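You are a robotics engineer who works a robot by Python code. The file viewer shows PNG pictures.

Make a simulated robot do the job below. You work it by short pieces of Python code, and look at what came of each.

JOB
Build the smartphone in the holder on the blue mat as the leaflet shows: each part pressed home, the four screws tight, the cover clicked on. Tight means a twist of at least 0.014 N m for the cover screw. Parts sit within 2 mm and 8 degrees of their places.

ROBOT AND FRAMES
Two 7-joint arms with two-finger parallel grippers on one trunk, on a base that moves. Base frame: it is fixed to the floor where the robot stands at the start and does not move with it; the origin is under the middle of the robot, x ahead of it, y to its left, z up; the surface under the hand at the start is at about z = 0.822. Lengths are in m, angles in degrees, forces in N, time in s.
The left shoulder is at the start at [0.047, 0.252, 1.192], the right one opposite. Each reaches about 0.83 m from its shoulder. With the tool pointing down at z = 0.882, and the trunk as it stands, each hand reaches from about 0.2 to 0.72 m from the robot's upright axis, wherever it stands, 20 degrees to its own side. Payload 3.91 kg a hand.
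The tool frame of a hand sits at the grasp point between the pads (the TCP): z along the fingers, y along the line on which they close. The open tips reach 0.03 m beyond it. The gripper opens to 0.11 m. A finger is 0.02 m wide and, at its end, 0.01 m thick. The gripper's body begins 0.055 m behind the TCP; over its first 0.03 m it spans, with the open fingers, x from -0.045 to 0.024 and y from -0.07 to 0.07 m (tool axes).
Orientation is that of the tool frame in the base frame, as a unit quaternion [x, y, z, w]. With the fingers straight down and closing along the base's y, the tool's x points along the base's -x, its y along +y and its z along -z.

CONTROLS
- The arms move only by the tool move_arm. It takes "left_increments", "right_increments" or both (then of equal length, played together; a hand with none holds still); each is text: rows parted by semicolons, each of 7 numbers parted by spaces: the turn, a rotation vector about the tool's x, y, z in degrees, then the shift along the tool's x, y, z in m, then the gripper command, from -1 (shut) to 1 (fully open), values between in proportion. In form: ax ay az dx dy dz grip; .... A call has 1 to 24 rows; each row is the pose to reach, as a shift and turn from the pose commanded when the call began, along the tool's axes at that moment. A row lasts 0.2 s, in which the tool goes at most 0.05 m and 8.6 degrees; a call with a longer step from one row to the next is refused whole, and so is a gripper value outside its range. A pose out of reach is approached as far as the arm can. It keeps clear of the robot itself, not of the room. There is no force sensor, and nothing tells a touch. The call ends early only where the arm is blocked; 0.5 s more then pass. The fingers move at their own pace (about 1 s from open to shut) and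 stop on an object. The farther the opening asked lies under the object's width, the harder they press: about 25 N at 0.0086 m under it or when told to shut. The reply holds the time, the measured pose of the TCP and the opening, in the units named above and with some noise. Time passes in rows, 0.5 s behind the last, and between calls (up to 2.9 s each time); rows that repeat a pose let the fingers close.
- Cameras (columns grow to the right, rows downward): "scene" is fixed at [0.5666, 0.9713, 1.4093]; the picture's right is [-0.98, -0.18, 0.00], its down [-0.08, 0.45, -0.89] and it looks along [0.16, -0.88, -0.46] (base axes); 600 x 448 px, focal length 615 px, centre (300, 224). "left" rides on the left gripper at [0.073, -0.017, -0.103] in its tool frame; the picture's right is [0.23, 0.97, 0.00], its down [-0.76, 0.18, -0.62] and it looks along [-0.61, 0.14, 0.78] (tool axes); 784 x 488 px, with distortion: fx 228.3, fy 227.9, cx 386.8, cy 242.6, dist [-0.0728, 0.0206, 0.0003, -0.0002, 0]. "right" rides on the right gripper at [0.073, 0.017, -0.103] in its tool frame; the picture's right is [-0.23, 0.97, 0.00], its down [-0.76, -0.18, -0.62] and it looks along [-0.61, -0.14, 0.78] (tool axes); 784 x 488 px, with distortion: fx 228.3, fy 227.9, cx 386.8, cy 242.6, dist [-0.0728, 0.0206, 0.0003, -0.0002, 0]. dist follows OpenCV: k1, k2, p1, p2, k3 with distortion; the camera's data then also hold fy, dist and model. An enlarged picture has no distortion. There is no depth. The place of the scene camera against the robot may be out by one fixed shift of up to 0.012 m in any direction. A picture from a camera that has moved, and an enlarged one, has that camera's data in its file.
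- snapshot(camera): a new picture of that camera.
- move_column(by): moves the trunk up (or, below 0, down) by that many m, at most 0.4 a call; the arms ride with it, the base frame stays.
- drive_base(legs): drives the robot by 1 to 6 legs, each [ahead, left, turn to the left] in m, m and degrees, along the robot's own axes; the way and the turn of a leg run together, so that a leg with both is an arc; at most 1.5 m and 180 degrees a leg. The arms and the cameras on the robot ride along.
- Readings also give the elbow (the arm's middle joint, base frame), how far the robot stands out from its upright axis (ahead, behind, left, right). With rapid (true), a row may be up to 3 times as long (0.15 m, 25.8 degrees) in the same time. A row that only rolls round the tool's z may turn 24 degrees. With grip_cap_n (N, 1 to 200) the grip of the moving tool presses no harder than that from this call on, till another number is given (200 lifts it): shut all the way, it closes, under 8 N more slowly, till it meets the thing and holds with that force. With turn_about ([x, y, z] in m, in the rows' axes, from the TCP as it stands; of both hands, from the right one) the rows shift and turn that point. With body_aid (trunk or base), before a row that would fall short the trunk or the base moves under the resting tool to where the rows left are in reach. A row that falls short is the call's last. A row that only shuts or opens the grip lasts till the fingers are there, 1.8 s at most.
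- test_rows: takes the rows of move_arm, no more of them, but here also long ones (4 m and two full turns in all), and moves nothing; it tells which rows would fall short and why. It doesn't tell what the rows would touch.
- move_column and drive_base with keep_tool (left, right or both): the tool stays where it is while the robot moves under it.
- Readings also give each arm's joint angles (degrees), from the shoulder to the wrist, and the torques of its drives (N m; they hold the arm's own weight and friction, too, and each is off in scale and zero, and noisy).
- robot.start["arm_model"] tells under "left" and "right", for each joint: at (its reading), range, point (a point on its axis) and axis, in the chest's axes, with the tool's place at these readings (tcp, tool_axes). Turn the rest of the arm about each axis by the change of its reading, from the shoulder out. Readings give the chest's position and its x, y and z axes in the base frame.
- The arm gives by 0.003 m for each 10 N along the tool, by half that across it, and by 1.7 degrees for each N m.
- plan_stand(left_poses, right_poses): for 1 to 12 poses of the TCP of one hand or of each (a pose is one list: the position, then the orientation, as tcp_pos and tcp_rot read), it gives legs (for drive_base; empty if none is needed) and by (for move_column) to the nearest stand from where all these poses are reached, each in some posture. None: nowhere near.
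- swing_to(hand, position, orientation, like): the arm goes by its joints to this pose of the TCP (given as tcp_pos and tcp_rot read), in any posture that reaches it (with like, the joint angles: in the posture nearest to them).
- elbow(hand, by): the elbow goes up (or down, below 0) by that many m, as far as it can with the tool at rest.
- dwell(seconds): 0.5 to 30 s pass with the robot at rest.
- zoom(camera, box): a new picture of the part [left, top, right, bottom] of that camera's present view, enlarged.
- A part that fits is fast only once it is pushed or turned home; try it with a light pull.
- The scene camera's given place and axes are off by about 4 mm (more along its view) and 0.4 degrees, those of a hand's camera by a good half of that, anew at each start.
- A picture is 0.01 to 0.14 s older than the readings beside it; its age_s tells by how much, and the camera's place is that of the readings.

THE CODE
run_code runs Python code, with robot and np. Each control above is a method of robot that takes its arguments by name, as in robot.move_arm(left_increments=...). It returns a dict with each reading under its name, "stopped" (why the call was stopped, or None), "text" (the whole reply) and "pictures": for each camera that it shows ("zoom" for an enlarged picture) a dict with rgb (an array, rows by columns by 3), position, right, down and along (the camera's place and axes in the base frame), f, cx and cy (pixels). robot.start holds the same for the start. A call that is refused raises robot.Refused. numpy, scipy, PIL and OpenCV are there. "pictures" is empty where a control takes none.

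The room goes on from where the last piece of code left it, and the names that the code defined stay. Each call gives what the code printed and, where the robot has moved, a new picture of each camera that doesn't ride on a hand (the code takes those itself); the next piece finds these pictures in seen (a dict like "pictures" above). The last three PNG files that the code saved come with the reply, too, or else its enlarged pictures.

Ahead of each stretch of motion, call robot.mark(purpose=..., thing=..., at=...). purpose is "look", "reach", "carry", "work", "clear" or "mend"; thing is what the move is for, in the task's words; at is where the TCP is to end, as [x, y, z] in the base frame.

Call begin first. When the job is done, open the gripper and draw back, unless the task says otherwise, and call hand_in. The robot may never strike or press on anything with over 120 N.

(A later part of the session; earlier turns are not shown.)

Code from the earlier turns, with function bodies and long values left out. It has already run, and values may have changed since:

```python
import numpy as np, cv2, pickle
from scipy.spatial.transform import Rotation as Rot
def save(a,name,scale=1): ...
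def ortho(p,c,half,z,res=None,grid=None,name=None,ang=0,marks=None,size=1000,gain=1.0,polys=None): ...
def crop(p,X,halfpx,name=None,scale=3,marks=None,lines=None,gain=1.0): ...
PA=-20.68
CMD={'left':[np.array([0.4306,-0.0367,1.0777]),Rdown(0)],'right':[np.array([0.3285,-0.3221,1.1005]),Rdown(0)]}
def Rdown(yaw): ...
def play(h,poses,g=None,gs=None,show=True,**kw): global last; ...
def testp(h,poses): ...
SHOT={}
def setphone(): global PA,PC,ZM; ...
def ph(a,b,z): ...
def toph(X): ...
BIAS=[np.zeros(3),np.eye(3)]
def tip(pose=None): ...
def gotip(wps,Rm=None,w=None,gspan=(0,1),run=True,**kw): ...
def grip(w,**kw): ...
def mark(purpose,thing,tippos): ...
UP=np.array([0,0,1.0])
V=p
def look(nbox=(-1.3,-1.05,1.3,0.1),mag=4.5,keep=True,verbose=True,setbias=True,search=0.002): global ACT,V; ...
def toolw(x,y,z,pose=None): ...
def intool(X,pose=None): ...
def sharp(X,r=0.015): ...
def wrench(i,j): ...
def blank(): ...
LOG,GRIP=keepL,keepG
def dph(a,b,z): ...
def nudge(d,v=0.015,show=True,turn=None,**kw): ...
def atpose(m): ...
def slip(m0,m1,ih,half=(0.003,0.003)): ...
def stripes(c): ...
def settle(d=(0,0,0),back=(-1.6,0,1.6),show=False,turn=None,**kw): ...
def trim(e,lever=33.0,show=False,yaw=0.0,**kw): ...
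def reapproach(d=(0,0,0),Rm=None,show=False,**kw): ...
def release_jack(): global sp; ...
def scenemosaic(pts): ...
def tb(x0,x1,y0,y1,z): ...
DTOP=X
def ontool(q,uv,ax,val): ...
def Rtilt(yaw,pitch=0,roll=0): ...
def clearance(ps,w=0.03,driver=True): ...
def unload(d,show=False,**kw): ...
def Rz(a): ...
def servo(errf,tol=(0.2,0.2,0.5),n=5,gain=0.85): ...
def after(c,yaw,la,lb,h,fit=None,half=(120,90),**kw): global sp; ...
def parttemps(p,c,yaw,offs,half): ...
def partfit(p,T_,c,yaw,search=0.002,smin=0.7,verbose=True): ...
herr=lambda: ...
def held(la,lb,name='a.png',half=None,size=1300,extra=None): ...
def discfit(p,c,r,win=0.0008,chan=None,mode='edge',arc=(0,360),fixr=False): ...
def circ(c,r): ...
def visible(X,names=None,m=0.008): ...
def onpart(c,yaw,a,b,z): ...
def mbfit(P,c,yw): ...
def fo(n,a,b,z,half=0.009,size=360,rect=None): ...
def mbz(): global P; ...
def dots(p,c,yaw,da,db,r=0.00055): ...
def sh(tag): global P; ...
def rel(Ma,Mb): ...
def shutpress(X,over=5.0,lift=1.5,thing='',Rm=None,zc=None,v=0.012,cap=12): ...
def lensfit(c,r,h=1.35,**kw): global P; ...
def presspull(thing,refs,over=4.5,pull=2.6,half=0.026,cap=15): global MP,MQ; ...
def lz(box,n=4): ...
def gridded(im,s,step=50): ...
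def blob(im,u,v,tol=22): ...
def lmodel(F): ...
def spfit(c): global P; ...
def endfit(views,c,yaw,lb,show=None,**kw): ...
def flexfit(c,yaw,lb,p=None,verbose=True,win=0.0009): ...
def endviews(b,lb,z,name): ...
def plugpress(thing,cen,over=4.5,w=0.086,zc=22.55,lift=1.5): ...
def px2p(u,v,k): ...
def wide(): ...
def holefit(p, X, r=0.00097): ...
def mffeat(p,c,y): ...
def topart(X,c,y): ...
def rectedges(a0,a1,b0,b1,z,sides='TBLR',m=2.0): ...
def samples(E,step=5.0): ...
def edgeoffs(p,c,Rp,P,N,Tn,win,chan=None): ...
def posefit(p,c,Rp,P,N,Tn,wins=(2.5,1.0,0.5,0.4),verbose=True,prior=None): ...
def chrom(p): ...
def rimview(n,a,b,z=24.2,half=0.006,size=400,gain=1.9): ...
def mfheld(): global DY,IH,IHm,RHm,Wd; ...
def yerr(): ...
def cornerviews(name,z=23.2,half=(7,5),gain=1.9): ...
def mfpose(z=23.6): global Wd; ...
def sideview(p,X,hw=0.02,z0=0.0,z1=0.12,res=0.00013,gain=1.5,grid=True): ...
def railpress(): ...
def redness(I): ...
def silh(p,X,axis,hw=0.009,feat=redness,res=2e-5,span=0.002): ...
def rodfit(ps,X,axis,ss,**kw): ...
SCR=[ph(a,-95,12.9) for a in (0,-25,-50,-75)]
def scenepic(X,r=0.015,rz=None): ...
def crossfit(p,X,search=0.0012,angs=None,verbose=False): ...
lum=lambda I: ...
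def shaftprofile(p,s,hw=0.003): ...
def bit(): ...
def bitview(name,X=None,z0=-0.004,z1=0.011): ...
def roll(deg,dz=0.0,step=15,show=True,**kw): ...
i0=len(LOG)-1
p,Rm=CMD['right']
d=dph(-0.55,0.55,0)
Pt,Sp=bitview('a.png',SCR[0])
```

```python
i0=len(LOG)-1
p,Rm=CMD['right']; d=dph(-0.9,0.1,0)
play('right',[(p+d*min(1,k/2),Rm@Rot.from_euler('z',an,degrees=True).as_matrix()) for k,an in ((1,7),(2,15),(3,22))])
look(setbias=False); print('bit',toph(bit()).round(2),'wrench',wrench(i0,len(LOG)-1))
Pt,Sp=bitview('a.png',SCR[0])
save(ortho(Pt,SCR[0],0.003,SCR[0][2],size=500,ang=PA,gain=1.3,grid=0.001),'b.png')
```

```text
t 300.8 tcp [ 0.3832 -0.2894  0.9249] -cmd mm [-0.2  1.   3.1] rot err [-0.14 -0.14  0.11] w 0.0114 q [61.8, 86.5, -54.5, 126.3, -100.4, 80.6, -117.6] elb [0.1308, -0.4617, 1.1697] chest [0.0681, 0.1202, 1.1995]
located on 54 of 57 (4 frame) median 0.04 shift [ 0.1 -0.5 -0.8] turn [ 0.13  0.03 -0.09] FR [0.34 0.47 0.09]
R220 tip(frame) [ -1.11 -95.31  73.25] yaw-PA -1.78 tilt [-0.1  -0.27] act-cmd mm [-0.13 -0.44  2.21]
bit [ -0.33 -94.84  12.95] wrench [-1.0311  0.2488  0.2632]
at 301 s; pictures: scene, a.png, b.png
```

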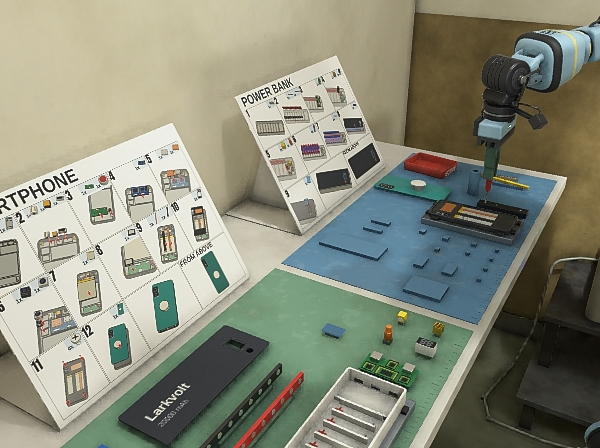

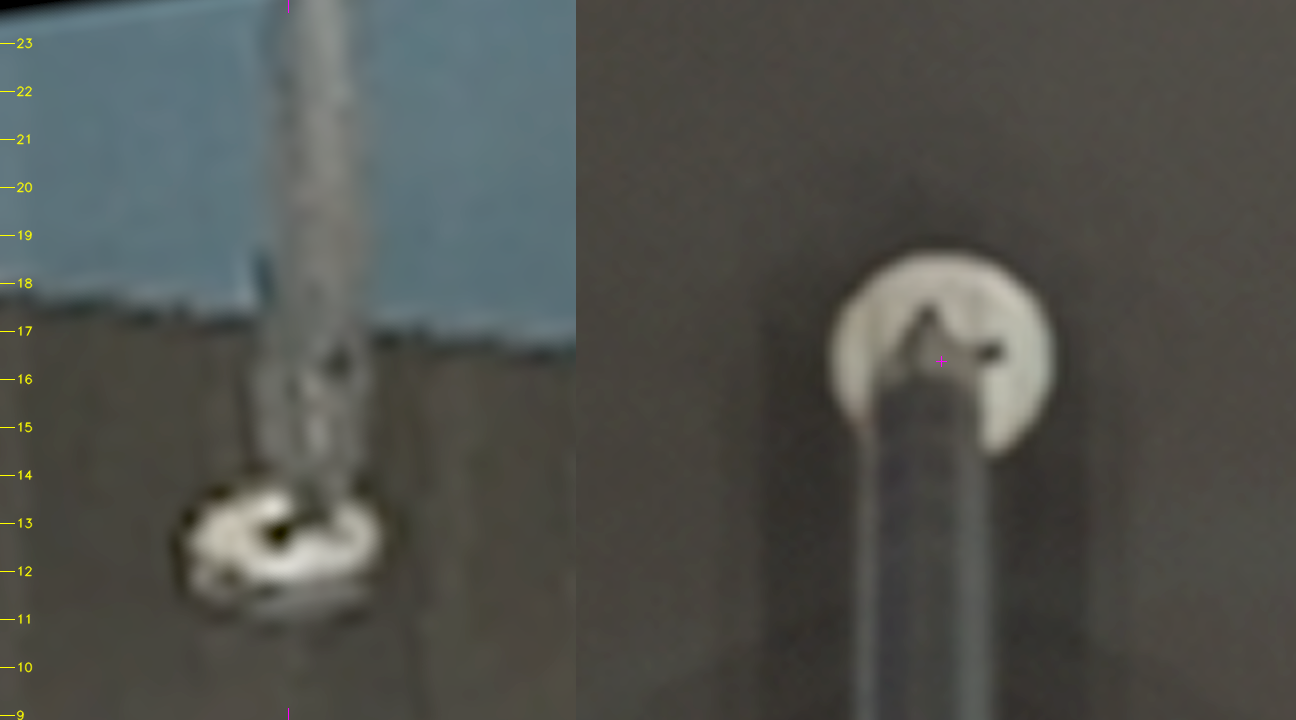

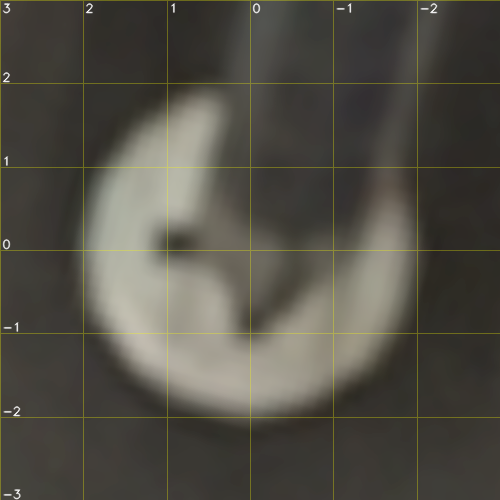

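```python
mark('carry','screw',SCR[0]+UP*0.068)
nudge(UP*0.012,v=0.02)
look(); print('bit',toph(bit()).round(2))
Pt,Sp=bitview('a.png',bit(),z0=-0.011,z1=0.004)
crossfit(Pt,SCR[0],verbose=True)
# what else lies among the tools
print(toph(V['position']))
save(ortho(SHOT['R0']['p'],ph(30,-170,0),(0.2,0.16),ZM+0.004,size=1300,ang=PA,gain=1.3),'b.png')
```

```text
t 302.1 tcp [ 0.3816 -0.2899  0.9332] -cmd mm [-1.8  0.5 -0.6] rot err [-0.01 -0.05  0.11] w 0.0114 q [62.4, 87.2, -53.8, 126.9, -99.1, 81.4, -117.7] elb [0.1292, -0.4647, 1.1738] chest [0.0686, 0.1199, 1.1994]
located on 58 of 61 (4 frame) median 0.05 shift [ 0.4 -0.4  0.1] turn [ 0.03 -0.06  0.1 ] FR [0.34 0.47 0.07]
R221 tip(frame) [ -2.29 -95.76  81.82] yaw-PA -1.84 tilt [ 0.05 -0.18] act-cmd mm [-1.37 -0.51 -1.23]
bit [ -1.67 -95.17  21.52]
cross at [  0.24 -94.83  12.9 ] angle 0.0 score 0.98
[-74.4327 -76.4031 212.3357]
at 302 s; pictures: scene, a.png, b.png
```

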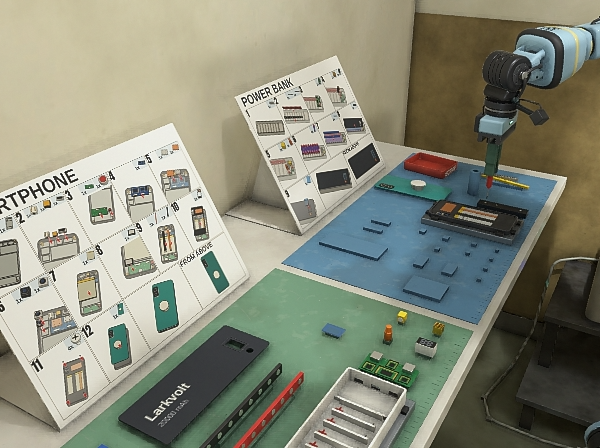

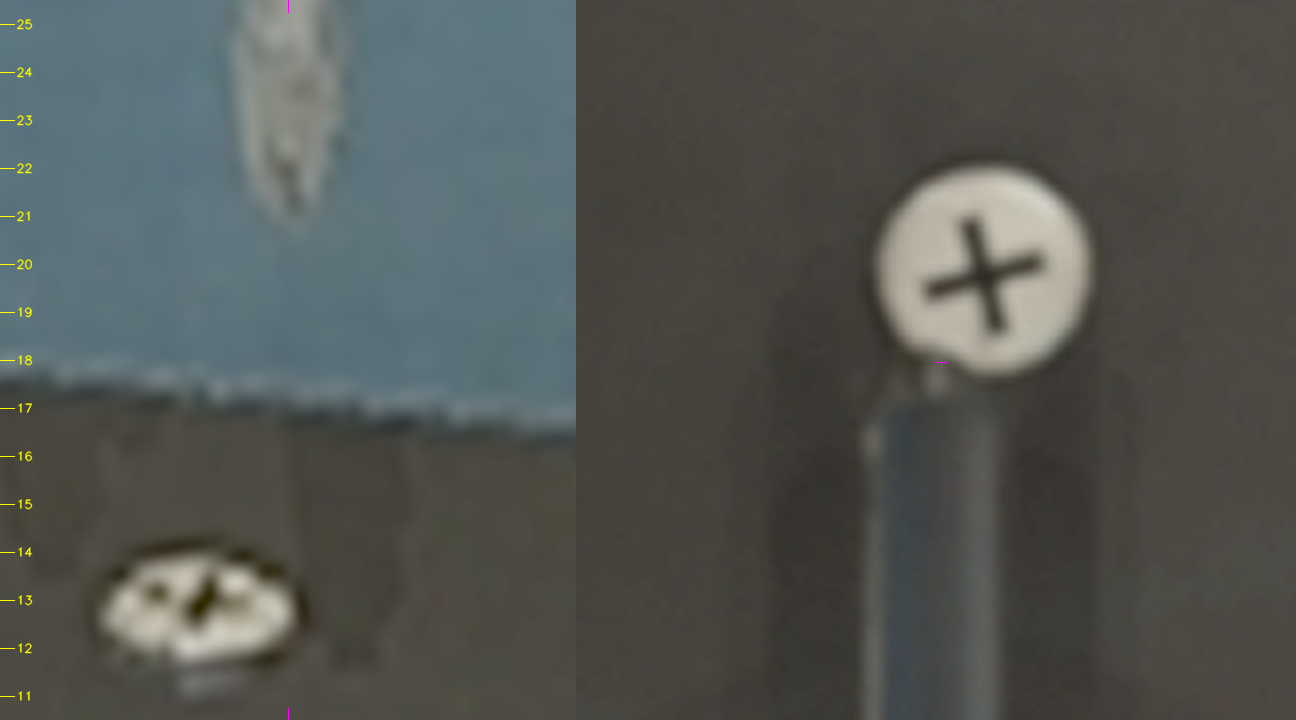

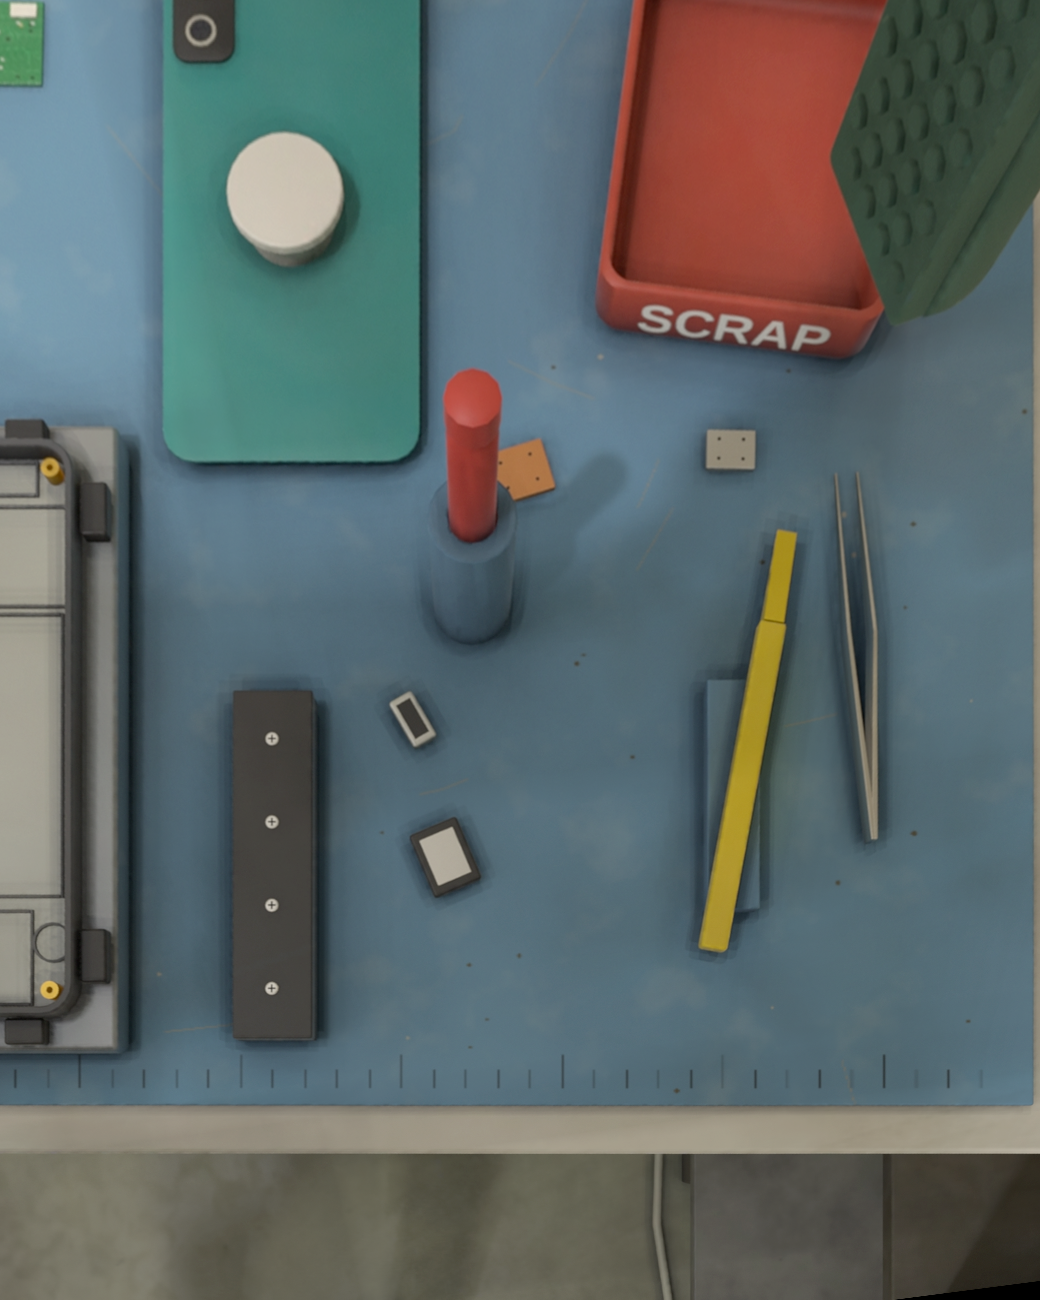

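```python
BORE=ph(45.0,-155.03,55.7)
def over_stand(yaw):
    t0=tip(); tg=np.r_[BORE[:2],ZM+0.0603+0.032]
    mark('carry','screwdriver',np.r_[BORE[:2],ZM+0.061])
    BIAS[0]=np.array([0.1,-0.4,-1.0])/1000
    gotip([np.r_[t0[:2],ZM+0.128],np.r_[tg[:2],ZM+0.134],tg],Rdown(yaw),v=0.12,acc=0.25,rad=0.014,rspan=(0.05,0.75))
    look(); print('bit',toph(bit()).round(2),'handle',toph(toolw(0.15,0,58)).round(2))
over_stand(PA-90)
Wd=wide(); save(crop(Wd,BORE,(150,150),None,scale=2.5,gain=1.3)['vis'],'a.png')
```

```text
t 306.6 tcp [ 0.4032 -0.3633  0.9439] -cmd mm [-1.5 -0.4 -0.2] rot err [ 0.22 -0.2   0.15] w 0.0114 q [60.4, 90.3, -50.1, 114.7, -94.2, 80.2, -44.5] elb [0.117, -0.463, 1.1842] chest [0.0687, 0.1199, 1.1994]
located on 41 of 41 (0 frame) median 0.09 shift [-1.3 -0.1 -1.1] turn [-0.05 -0.08 -0.05] FR [0.34 0.47 0.07]
R222 tip(frame) [  44.99 -155.46   91.86] yaw-PA -89.87 tilt [ 0.04 -0.11] act-cmd mm [ 0.57 -0.51 -1.44]
bit [  45.62 -154.85   31.56] handle [  45.57 -154.75   63.86]
at 307 s; pictures: scene, a.png
```

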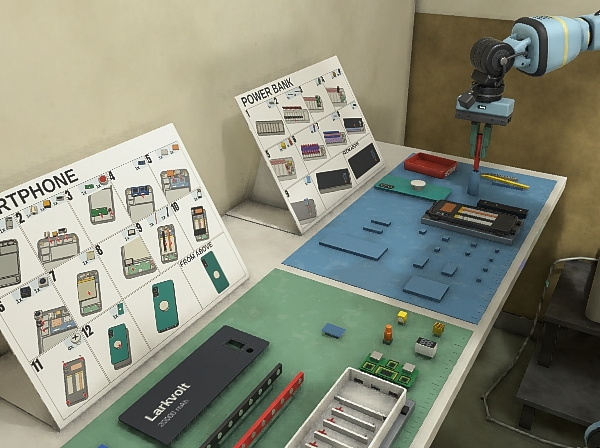

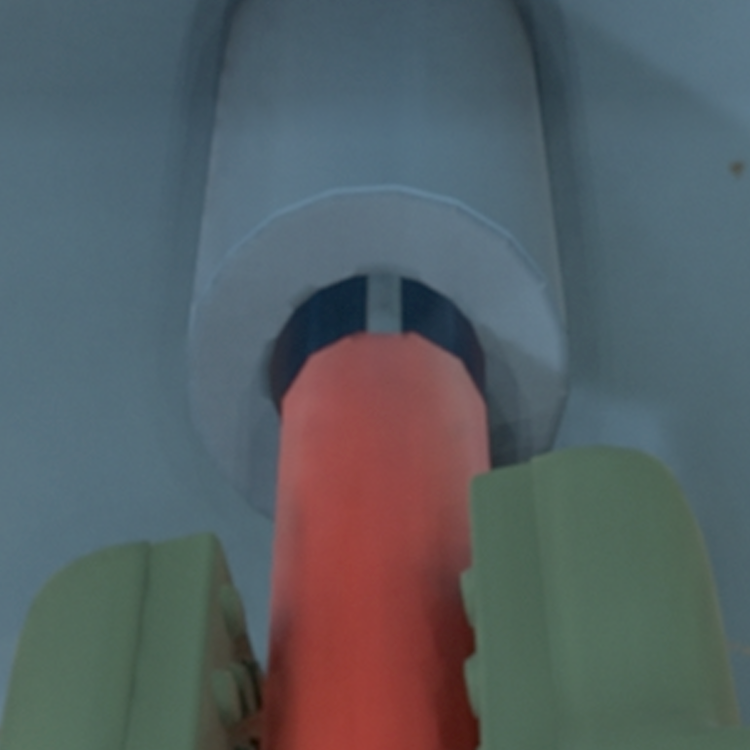

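```python
nudge(dph(-0.6,-0.2,-9.5),v=0.025)
look(setbias=False); print('bit',toph(bit()).round(2),'handle',toph(toolw(0.15,0,58)).round(2))
zb=toph(bit())[2]
if zb<23.3:
    nudge(dph(0,0,-(zb-1.0)),v=0.04)
    look(); print('bit',toph(bit()).round(2))
    if toph(bit())[2]<2.5:
        mark('clear','screwdriver',ph(45,-125,63)); grip(0.03); look()
Wd=wide(); save(crop(Wd,toolw(0,0,10),(330,330),None,scale=1.1,gain=1.3)['vis'],'a.png')
```

```text
t 307.7 tcp [ 0.4031 -0.3616  0.9355] -cmd mm [-1.   1.3  0.9] rot err [ 0.25 -0.04  0.15] w 0.0114 q [59.6, 90.2, -50.7, 114.7, -94.7, 78.9, -44.4] elb [0.1168, -0.4614, 1.1862] chest [0.0683, 0.1201, 1.1995]
located on 39 of 40 (0 frame) median 0.07 shift [1.  0.4 0.3] turn [-0.05 -0.08  0.07] FR [0.34 0.47 0.07]
R223 tip(frame) [  43.29 -155.53   84.34] yaw-PA -89.87 tilt [ 0.12 -0.11] act-cmd mm [-0.42 -0.05  0.54]
bit [  43.88 -154.85   24.04] handle [  43.85 -154.79   56.34]
at 308 s; pictures: scene, a.png
```

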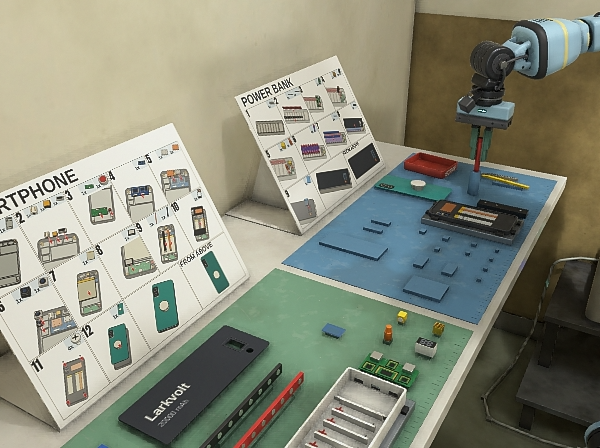

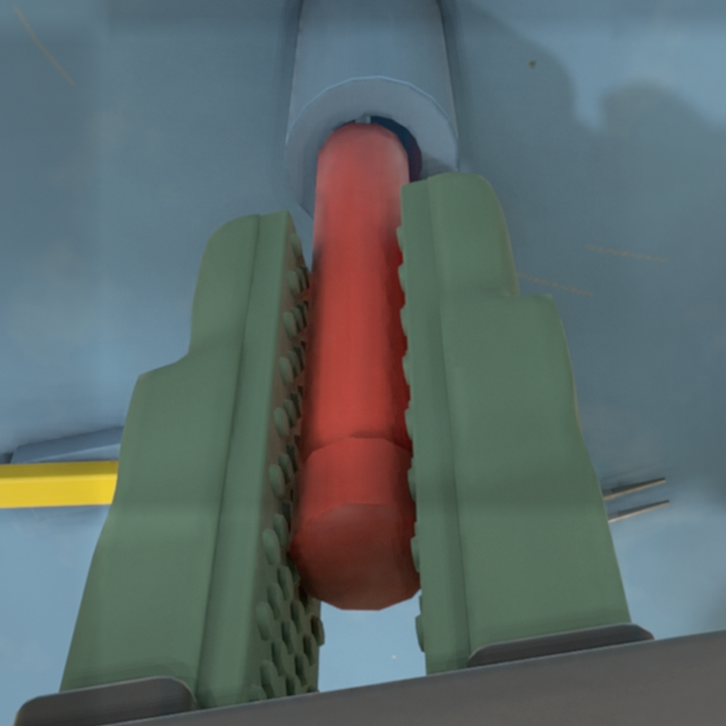

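```python
nudge(dph(0.9,0,0.6),v=0.01)
look(setbias=False); print('bit',toph(bit()).round(2),'handle',toph(toolw(0.15,0,58)).round(2)); blank()
```

```text
t 308.3 tcp [ 0.4035 -0.3618  0.9355] -cmd mm [-1.4  1.4  0.3] rot err [0.44 0.09 0.24] w 0.0114 q [59.6, 90.0, -50.7, 114.4, -94.6, 79.2, -44.6] elb [0.1214, -0.4627, 1.1862] chest [0.0681, 0.1204, 1.1995]
located on 39 of 41 (0 frame) median 0.07 shift [-0.3  0.4 -0.5] turn [-0.   -0.03 -0.01] FR [0.34 0.47 0.07]
R224 tip(frame) [  43.46 -155.48   84.4 ] yaw-PA -89.86 tilt [0.18 0.07] act-cmd mm [-0.99  0.22 -0.  ]
bit [  43.85 -154.8    24.1 ] handle [  43.93 -154.73   56.4 ]
at 308 s; pictures: scene, none.png
```

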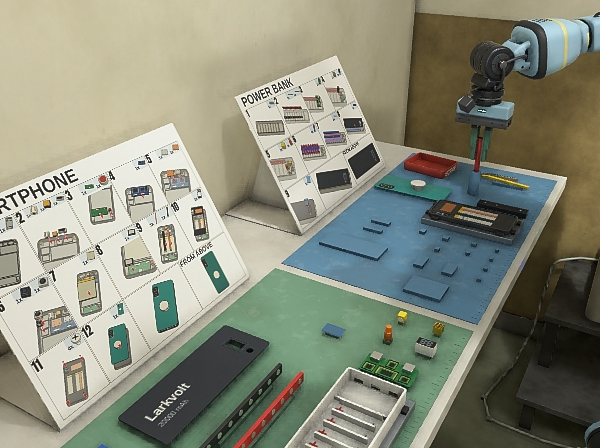

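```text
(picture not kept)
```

```python
nudge(dph(-0.2,-0.1,1.6),v=0.01)
look(setbias=False); hb=toph(toolw(0.15,0,58)); print('bit',toph(bit()).round(2),'handle',hb.round(2))
if np.hypot(hb[0]-45.0,hb[1]+155.03)<0.6:
    nudge(dph(0,0,-4),v=0.02); look(setbias=False); print('bit',toph(bit()).round(2),'handle',toph(toolw(0.15,0,58)).round(2))
blank()
```

```text
t 309.1 tcp [ 0.4051 -0.3635  0.9372] -cmd mm [ 0.4 -0.3  0.4] rot err [ 0.16 -0.1   0.3 ] w 0.0114 q [59.7, 90.0, -50.5, 114.6, -94.9, 79.3, -44.3] elb [0.1214, -0.4627, 1.1862] chest [0.0685, 0.12, 1.1994]
located on 40 of 40 (0 frame) median 0.07 shift [-0.   0.2 -1. ] turn [-0.1  -0.13 -0.02] FR [0.34 0.47 0.07]
R225 tip(frame) [  44.54 -154.69   85.07] yaw-PA -89.84 tilt [-0.   -0.16] act-cmd mm [ 0.4   0.7  -0.93]
bit [  45.23 -154.1    24.77] handle [  45.14 -153.99   57.07]
at 309 s; pictures: scene, none.png
```

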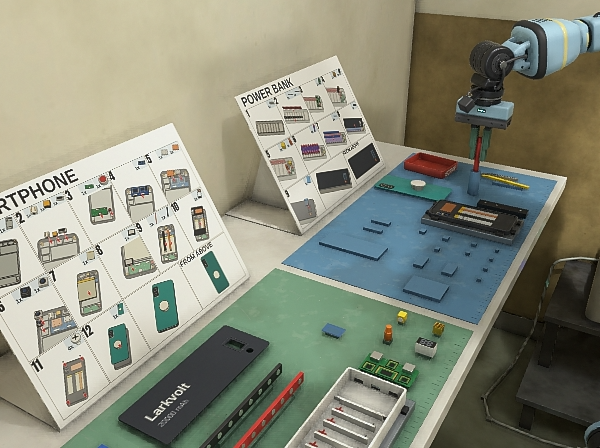

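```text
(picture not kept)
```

```python
nudge(dph(0,-0.7,-1.6),v=0.008)
look(setbias=False); hb=toph(toolw(0.15,0,58)); print('bit',toph(bit()).round(2),'handle',hb.round(2))
blank()
```

```text
t 309.7 tcp [ 0.4038 -0.363   0.9359] -cmd mm [-0.7  0.9  0.7] rot err [ 0.22 -0.2   0.24] w 0.0114 q [59.5, 90.2, -50.6, 114.4, -94.7, 78.9, -44.6] elb [0.1182, -0.4629, 1.1859] chest [0.0685, 0.1201, 1.1995]
located on 42 of 42 (0 frame) median 0.07 shift [-0.1  0.6 -1.1] turn [-0.01 -0.06 -0.04] FR [0.34 0.47 0.07]
R226 tip(frame) [  44.26 -156.09   84.33] yaw-PA -89.86 tilt [ 0.09 -0.14] act-cmd mm [-0.1   0.1  -0.07]
bit [  44.9  -155.43   24.03] handle [  44.84 -155.35   56.33]
at 310 s; pictures: scene, none.png
```

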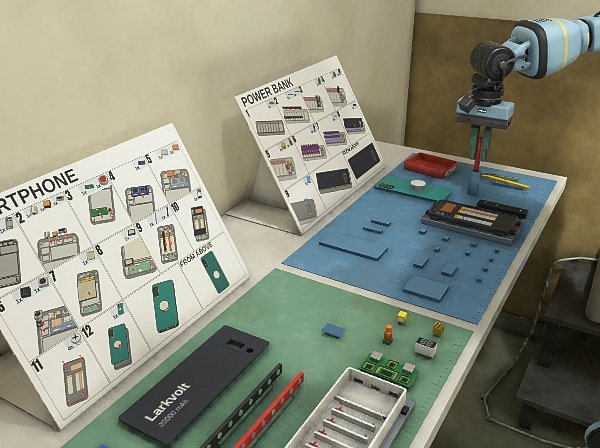

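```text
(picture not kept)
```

```python
i0=len(LOG)-1
nudge(dph(0,0.15,-2.5),v=0.01)
look(setbias=False); hb=toph(toolw(0.15,0,58)); print('bit',toph(bit()).round(2),'handle',hb.round(2),wrench(i0,len(LOG)-1))
Pc2=sharp(BORE,0.016); Sp=scenepic(BORE,0.016,0.016)
save(np.hstack([ortho(Pc2,BORE,0.014,BORE[2],size=700,ang=PA,gain=1.5,grid=0.002),sideview(Sp,BORE,hw=0.014,z0=0.042,z1=0.070,res=0.00004)[:700]]),'a.png')
```

```text
t 310.4 tcp [ 0.4038 -0.363   0.9358] -cmd mm [-0.7  0.7  3.1] rot err [ 0.07 -0.17  0.24] w 0.0114 q [59.5, 90.1, -50.6, 114.4, -94.9, 78.9, -44.5] elb [0.1182, -0.4629, 1.1859] chest [0.0693, 0.1212, 1.1979]
located on 40 of 41 (0 frame) median 0.06 shift [-1.3  1.5 -1.4] turn [-0.06 -0.04  0.03] FR [0.34 0.47 0.07]
R227 tip(frame) [  44.41 -156.25   84.33] yaw-PA -89.89 tilt [-0.08 -0.23] act-cmd mm [-0.11 -0.15  2.43]
bit [  45.19 -155.72   24.03] handle [  45.06 -155.57   56.33] [ 1.0096  0.6826 -7.9108]
at 310 s; pictures: scene, a.png
```

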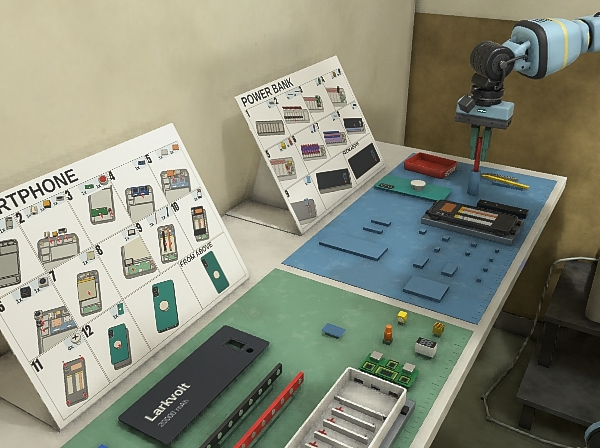

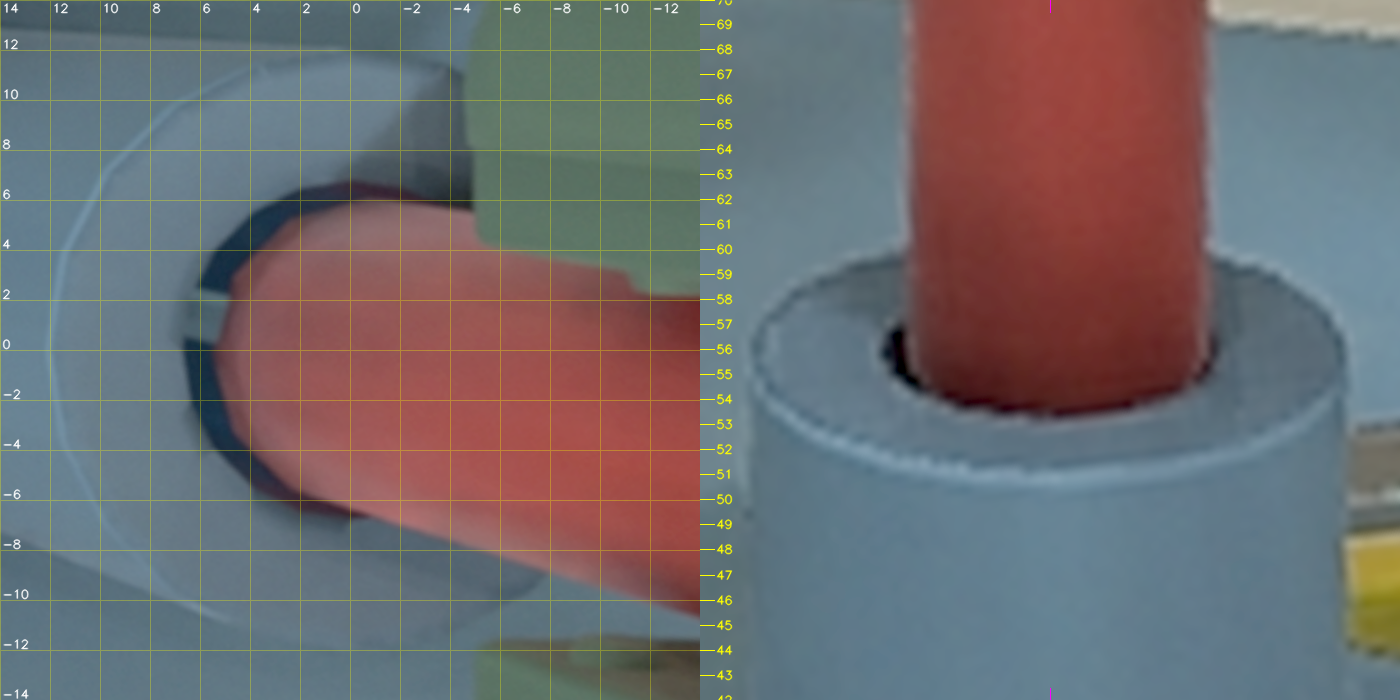

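```python
BORE=ph(45.0,-154.85,55.7)
p,Rm=CMD['right']
play('right',[(p+dph(0,b,z),Rm) for b,z in ((0,2.3),(0.5,2.5),(1.0,2.4),(1.2,2.0))])
look(setbias=False); hb=toph(toolw(0.15,0,58)); print('bit',toph(bit()).round(2),'handle',hb.round(2)); blank()
```

```text
t 311.4 tcp [ 0.4039 -0.3629  0.9358] -cmd mm [-1.  -0.3  1.1] rot err [-0.09 -0.14  0.24] w 0.0114 q [59.5, 90.0, -50.5, 114.5, -95.1, 79.3, -44.3] elb [0.1178, -0.4641, 1.1853] chest [0.0695, 0.1209, 1.1978]
located on 42 of 42 (0 frame) median 0.09 shift [-0.6  0.3 -1.6] turn [ 0.04 -0.3   0.08] FR [0.34 0.47 0.07]
R228 tip(frame) [  44.5  -156.26   84.28] yaw-PA -89.90 tilt [-0.1  -0.11] act-cmd mm [-0.39 -1.3   0.38]
bit [  45.18 -155.79   23.98] handle [  45.1  -155.61   56.28]
at 311 s; pictures: scene, none.png
```

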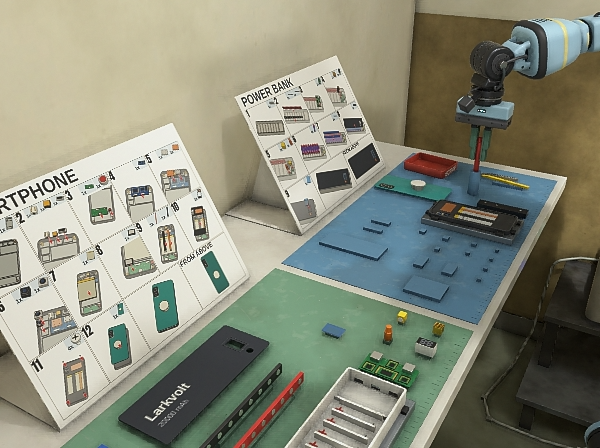

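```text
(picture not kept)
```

```python
p,Rm=CMD['right']
play('right',[(p+dph(0,b,z),Rm) for b,z in ((0.3,0.5),(0.6,0.7),(0.8,0.6))])
look(setbias=False); hb=toph(toolw(0.15,0,58)); print('bit',toph(bit()).round(2),'handle',hb.round(2)); blank()
```

```text
t 312.1 tcp [ 0.4042 -0.3625  0.9358] -cmd mm [-1.  -0.6  0.5] rot err [-0.45  0.17  0.24] w 0.0114 q [59.6, 89.6, -50.4, 114.6, -95.5, 80.0, -44.0] elb [0.1209, -0.4684, 1.1833] chest [0.0693, 0.121, 1.1992]
located on 42 of 42 (0 frame) median 0.07 shift [ 0.2 -0.5  0.6] turn [-0.07 -0.04  0.01] FR [0.34 0.47 0.07]
R229 tip(frame) [  44.54 -155.92   84.24] yaw-PA -89.90 tilt [-0.56  0.16] act-cmd mm [-0.37 -1.52 -0.26]
bit [  45.12 -156.     23.95] handle [  45.1  -155.53   56.24]
at 312 s; pictures: scene, none.png
```

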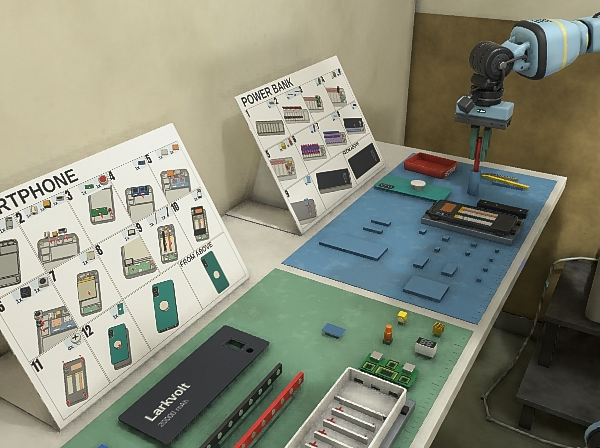

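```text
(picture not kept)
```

```python
p,Rm=CMD['right']
play('right',[(p+dph(0,b,z),Rm) for b,z in ((0.0,0.3),(0.0,0.55))])
look(setbias=False); hb=toph(toolw(0.15,0,58)); print('bit',toph(bit()).round(2),'handle',hb.round(2))
Pc2=sharp(BORE,0.016); Sp=scenepic(BORE,0.016,0.016)
save(np.hstack([ortho(Pc2,BORE,0.014,BORE[2],size=700,ang=PA,gain=1.5,grid=0.002),sideview(Sp,BORE,hw=0.014,z0=0.042,z1=0.070,res=0.00004)[:700]]),'a.png')
```

```text
t 312.7 tcp [ 0.4043 -0.3635  0.9349] -cmd mm [-0.9 -1.6 -0.9] rot err [-0.25 -0.11  0.24] w 0.0114 q [59.5, 89.7, -50.5, 114.7, -95.6, 79.6, -43.8] elb [0.1209, -0.4684, 1.1833] chest [0.0696, 0.1209, 1.1992]
located on 39 of 39 (0 frame) median 0.08 shift [ 0.5 -0.3  0.4] turn [-0.05  0.03 -0.01] FR [0.34 0.47 0.07]
R230 tip(frame) [  44.58 -154.85   83.29] yaw-PA -89.91 tilt [-0.4  -0.04] act-cmd mm [-0.06 -0.61 -1.76]
bit [  45.3  -154.7    22.99] handle [  45.2  -154.35   55.29]
at 313 s; pictures: scene, a.png
```

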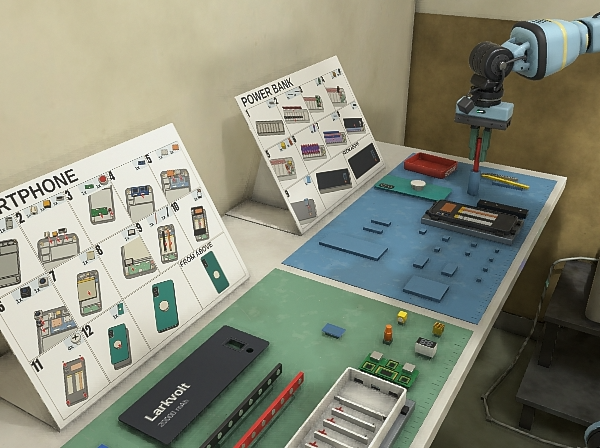

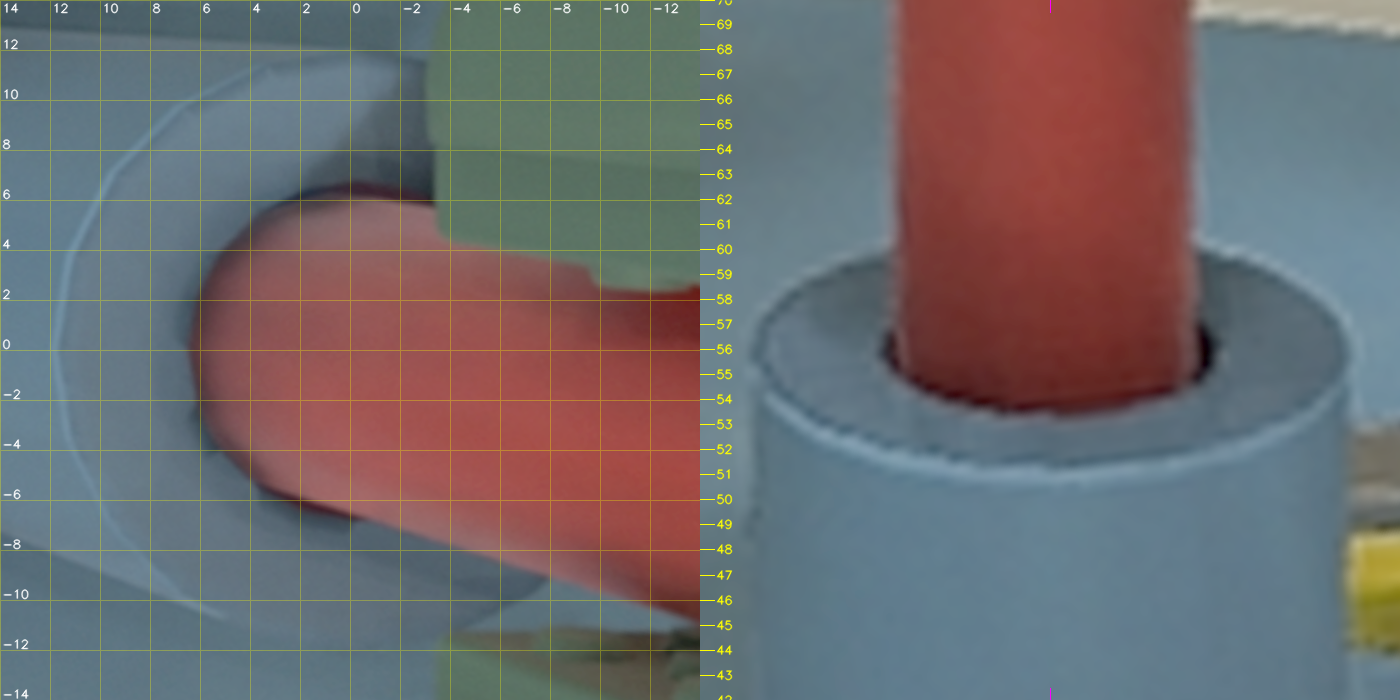

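```python
p,Rm=CMD['right']
play('right',[(p+dph(a,b,-z),Rm) for a,b,z in ((0,-0.2,1.5),(-0.1,-0.6,5),(-0.1,-0.8,10),(-0.1,-0.8,15),(-0.1,-0.8,19.5),(-0.1,-0.8,22.0))])
look(); print('bit',toph(bit()).round(2))
assert toph(bit())[2]<3
mark('clear','screwdriver',ph(45,-125,63)); grip(0.03); look()
Wd=wide(); save(crop(Wd,toolw(0,0,10),(330,330),None,scale=1.1,gain=1.3)['vis'],'a.png')
Sp=scenepic(ph(45,-155,85),0.012,0.035); save(sideview(Sp,DTOP,hw=0.03,z0=0.045,z1=0.125,res=0.0001),'b.png')
```

```text
t 314.1 tcp [ 0.4049 -0.3628  0.9153] -cmd mm [ 0.  -0.2  1.5] rot err [-0.19 -0.2   0.24] w 0.0114 q [57.6, 89.1, -51.9, 114.0, -97.4, 76.5, -43.7] elb [0.1214, -0.4626, 1.1795] chest [0.0698, 0.1211, 1.1993]
located on 38 of 38 (0 frame) median 0.06 shift [ 0.1  1.2 -1.5] turn [-0.11 -0.01 -0.04] FR [0.34 0.47 0.07]
R231 tip(frame) [  44.08 -155.56   62.98] yaw-PA -89.93 tilt [-0.41 -0.24] act-cmd mm [-0.51 -0.38 -0.08]
bit [  45.01 -155.35    2.68]
t 315.3 tcp [ 0.4038 -0.3629  0.9124] -cmd mm [-1.1 -0.3 -1.4] rot err [ 0.22 -0.2   0.15] w 0.0301 q [57.5, 89.0, -51.9, 113.7, -96.9, 76.3, -44.0] elb [0.1214, -0.4626, 1.1795] chest [0.0696, 0.1211, 1.1993]
located on 37 of 38 (0 frame) median 0.08 shift [-0.5  1.1 -0. ] turn [ 0.   -0.05 -0.07] FR [0.34 0.47 0.07]
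R232 tip(frame) [  43.85 -154.88   61.99] yaw-PA -89.93 tilt [ 0.12 -0.13] act-cmd mm [-0.43  0.07 -1.06]
at 315 s; pictures: scene, a.png, b.png
```

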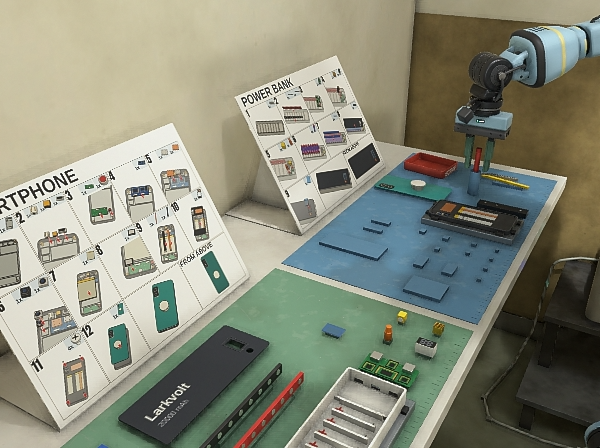

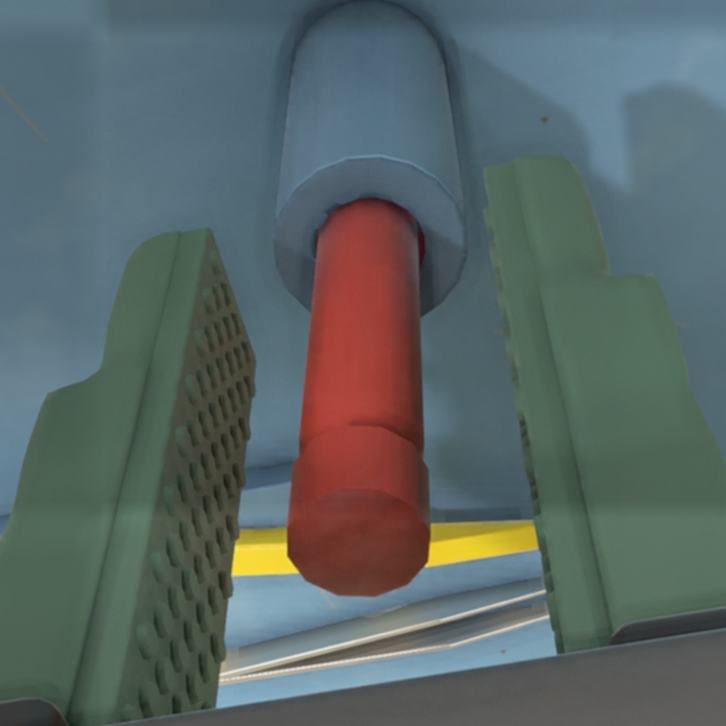

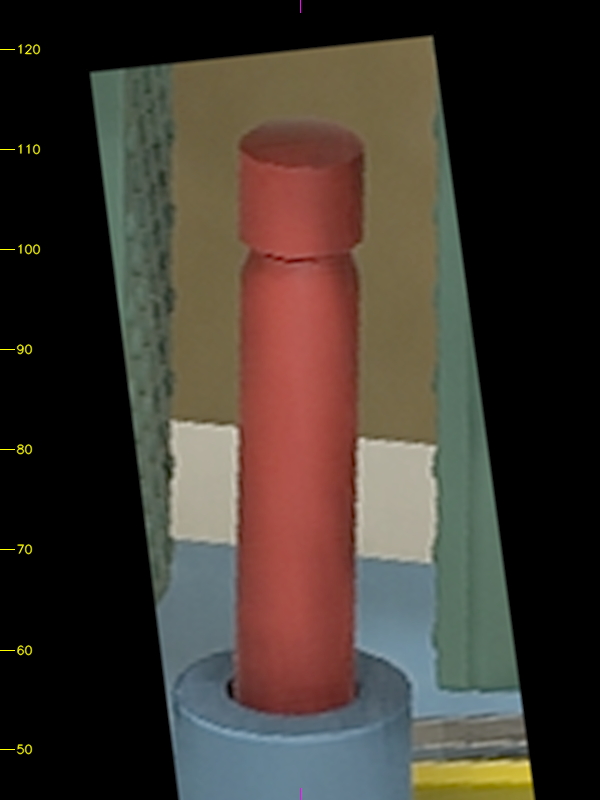

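```python
SCR[0]=ph(0.24,-94.83,12.9)
tg=SCR[0]+UP*0.0022
mark('reach','screw',SCR[0])
BIAS[0]=np.array([-0.3,-0.2,-1.0])/1000
wps=[ph(44,-118,62),ph(4,-93,45),SCR[0]+UP*0.014,tg]
ps,gs=gotip(wps,Rdown(PA-90),w=0.011,gspan=(0.45,1),v=0.12,acc=0.22,rad=0.016,run=False)
for (p,Rm),g in zip(ps,gs): print(toph(p+Rm[:,2]*0.03).round(0),round(g,2),clearance([(p,Rm)],0.03))
print(testp('right',ps))
```

```text
[  45. -150.   63.] -0.45 (np.float64(-6.5), 0, 2)
[  45. -139.   63.] -0.45 (np.float64(-2.4), 0, 1)
[  41. -120.   62.] -0.45 (np.float64(12.4), 0, 2)
[  27. -107.   56.] -0.8 (np.float64(25.0), 0, 2)
[ 10. -97.  47.] -0.8 (np.float64(20.7), 0, 0)
[  1. -94.  32.] -0.8 (np.float64(9.7), 0, 0)
[  0. -95.  20.] -0.8 (np.float64(8.5), 0, 0)
[  0. -95.  16.] -0.8 (np.float64(8.5), 0, 0)
every row is in reach
at 315 s; pictures: scene
```

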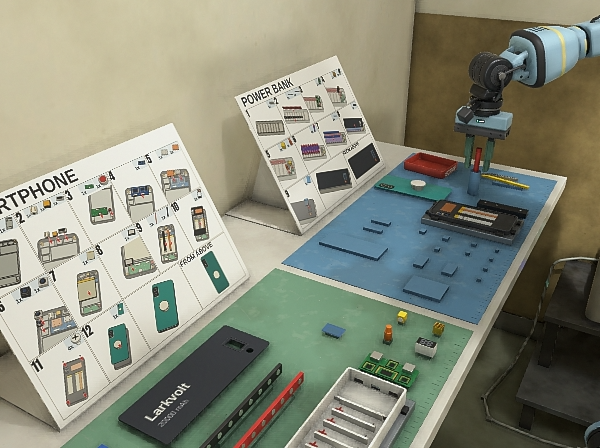

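```python
gs[3]=gs[2]
play('right',ps,gs=gs)
look()
print('screw in tool',intool(SCR[0]).round(2))
def screwview(name,X,z0=-0.005,z1=0.007,hw=0.014):
    z=X[2]-ZM
    Pt=sharp(X,0.014); Sp=scenepic(X,0.014,0.012)
    a=sideview(Sp,X,hw=hw,z0=z+z0,z1=z+z1,res=0.00003); b=crop(Pt,X,(110,50),None,scale=4,gain=1.4,marks=[X])['vis']
    h=min(a.shape[0],b.shape[0]); save(np.hstack([a[:h],b[:h]]),name); return Pt,Sp
Pt,Sp=screwview('a.png',SCR[0],z0=-0.007,z1=0.005)
```

```text
t 317.3 tcp [ 0.3852 -0.2912  0.8677] -cmd mm [ 0.6 -0.2  0.8] rot err [0.25 0.02 0.21] w 0.011 q [53.2, 82.2, -54.3, 122.3, -107.4, 75.8, -29.3] elb [0.1393, -0.4583, 1.1412] chest [0.0695, 0.1211, 1.1992]
located on 15 of 16 (0 frame) median 0.04 shift [ 0.8  1.2 -0.3] turn [-0.1  -0.14 -0.  ] FR [0.34 0.47 0.07]
R233 tip(frame) [ -0.04 -93.73  15.62] yaw-PA -89.94 tilt [-0.15  0.16] act-cmd mm [ 0.5   1.29 -0.48]
screw in tool [-1.57 -0.17 32.73]
at 317 s; pictures: scene, a.png
```

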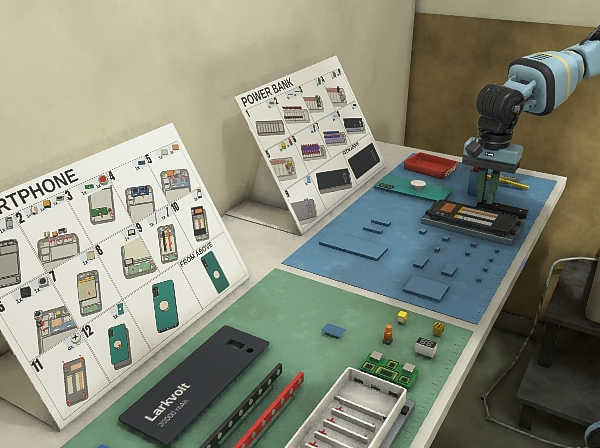

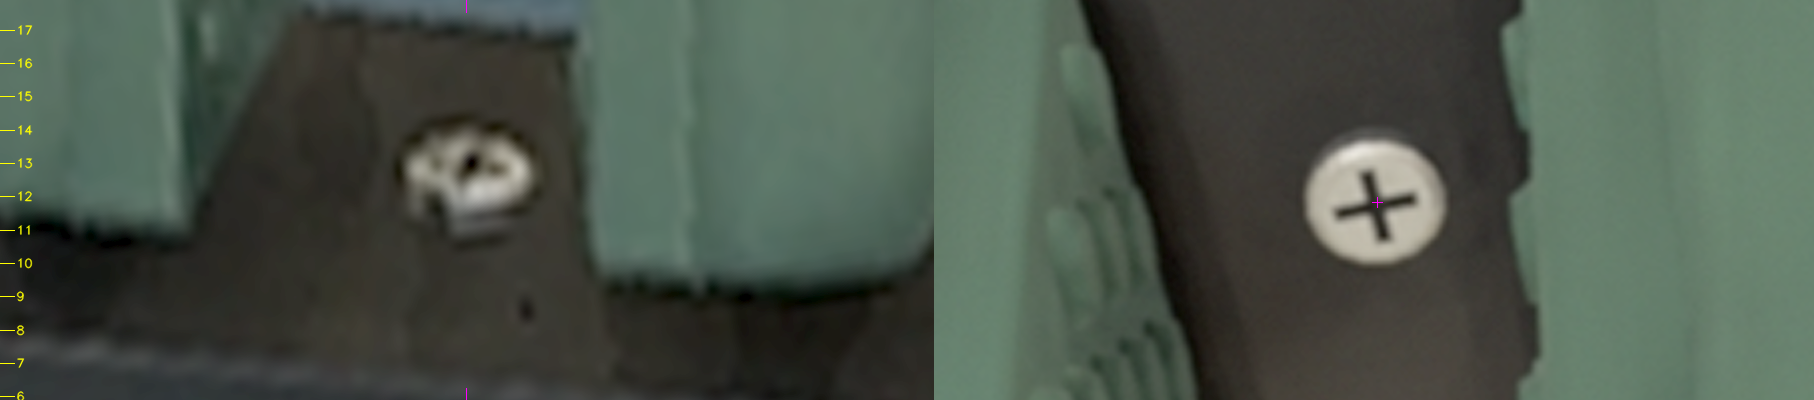

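```python
i0=len(LOG)-1
nudge(dph(-0.1,-1.3,-3.5),v=0.012)
look(setbias=False); print('screw in tool',intool(SCR[0]).round(2),wrench(i0,len(LOG)-1))
Pt,Sp=screwview('a.png',SCR[0],z0=-0.007,z1=0.005)
```

```text
t 318.2 tcp [ 0.3839 -0.2924  0.8641] -cmd mm [-0.1 -0.2  0.7] rot err [ 0.15 -0.04  0.21] w 0.011 q [52.8, 82.5, -54.5, 122.0, -107.6, 75.0, -29.6] elb [0.1391, -0.4577, 1.1426] chest [0.0695, 0.1214, 1.1993]
located on 15 of 15 (0 frame) median 0.03 shift [-0.5  0.6  0.4] turn [-0.16 -0.05 -0.04] FR [0.34 0.47 0.07]
R234 tip(frame) [ -0.05 -95.81  12.86] yaw-PA -89.94 tilt [-0.14  0.11] act-cmd mm [0.29 0.52 0.26]
screw in tool [ 0.51 -0.17 29.96] [-0.1488 -1.496  -2.7846]
at 318 s; pictures: scene, a.png
```

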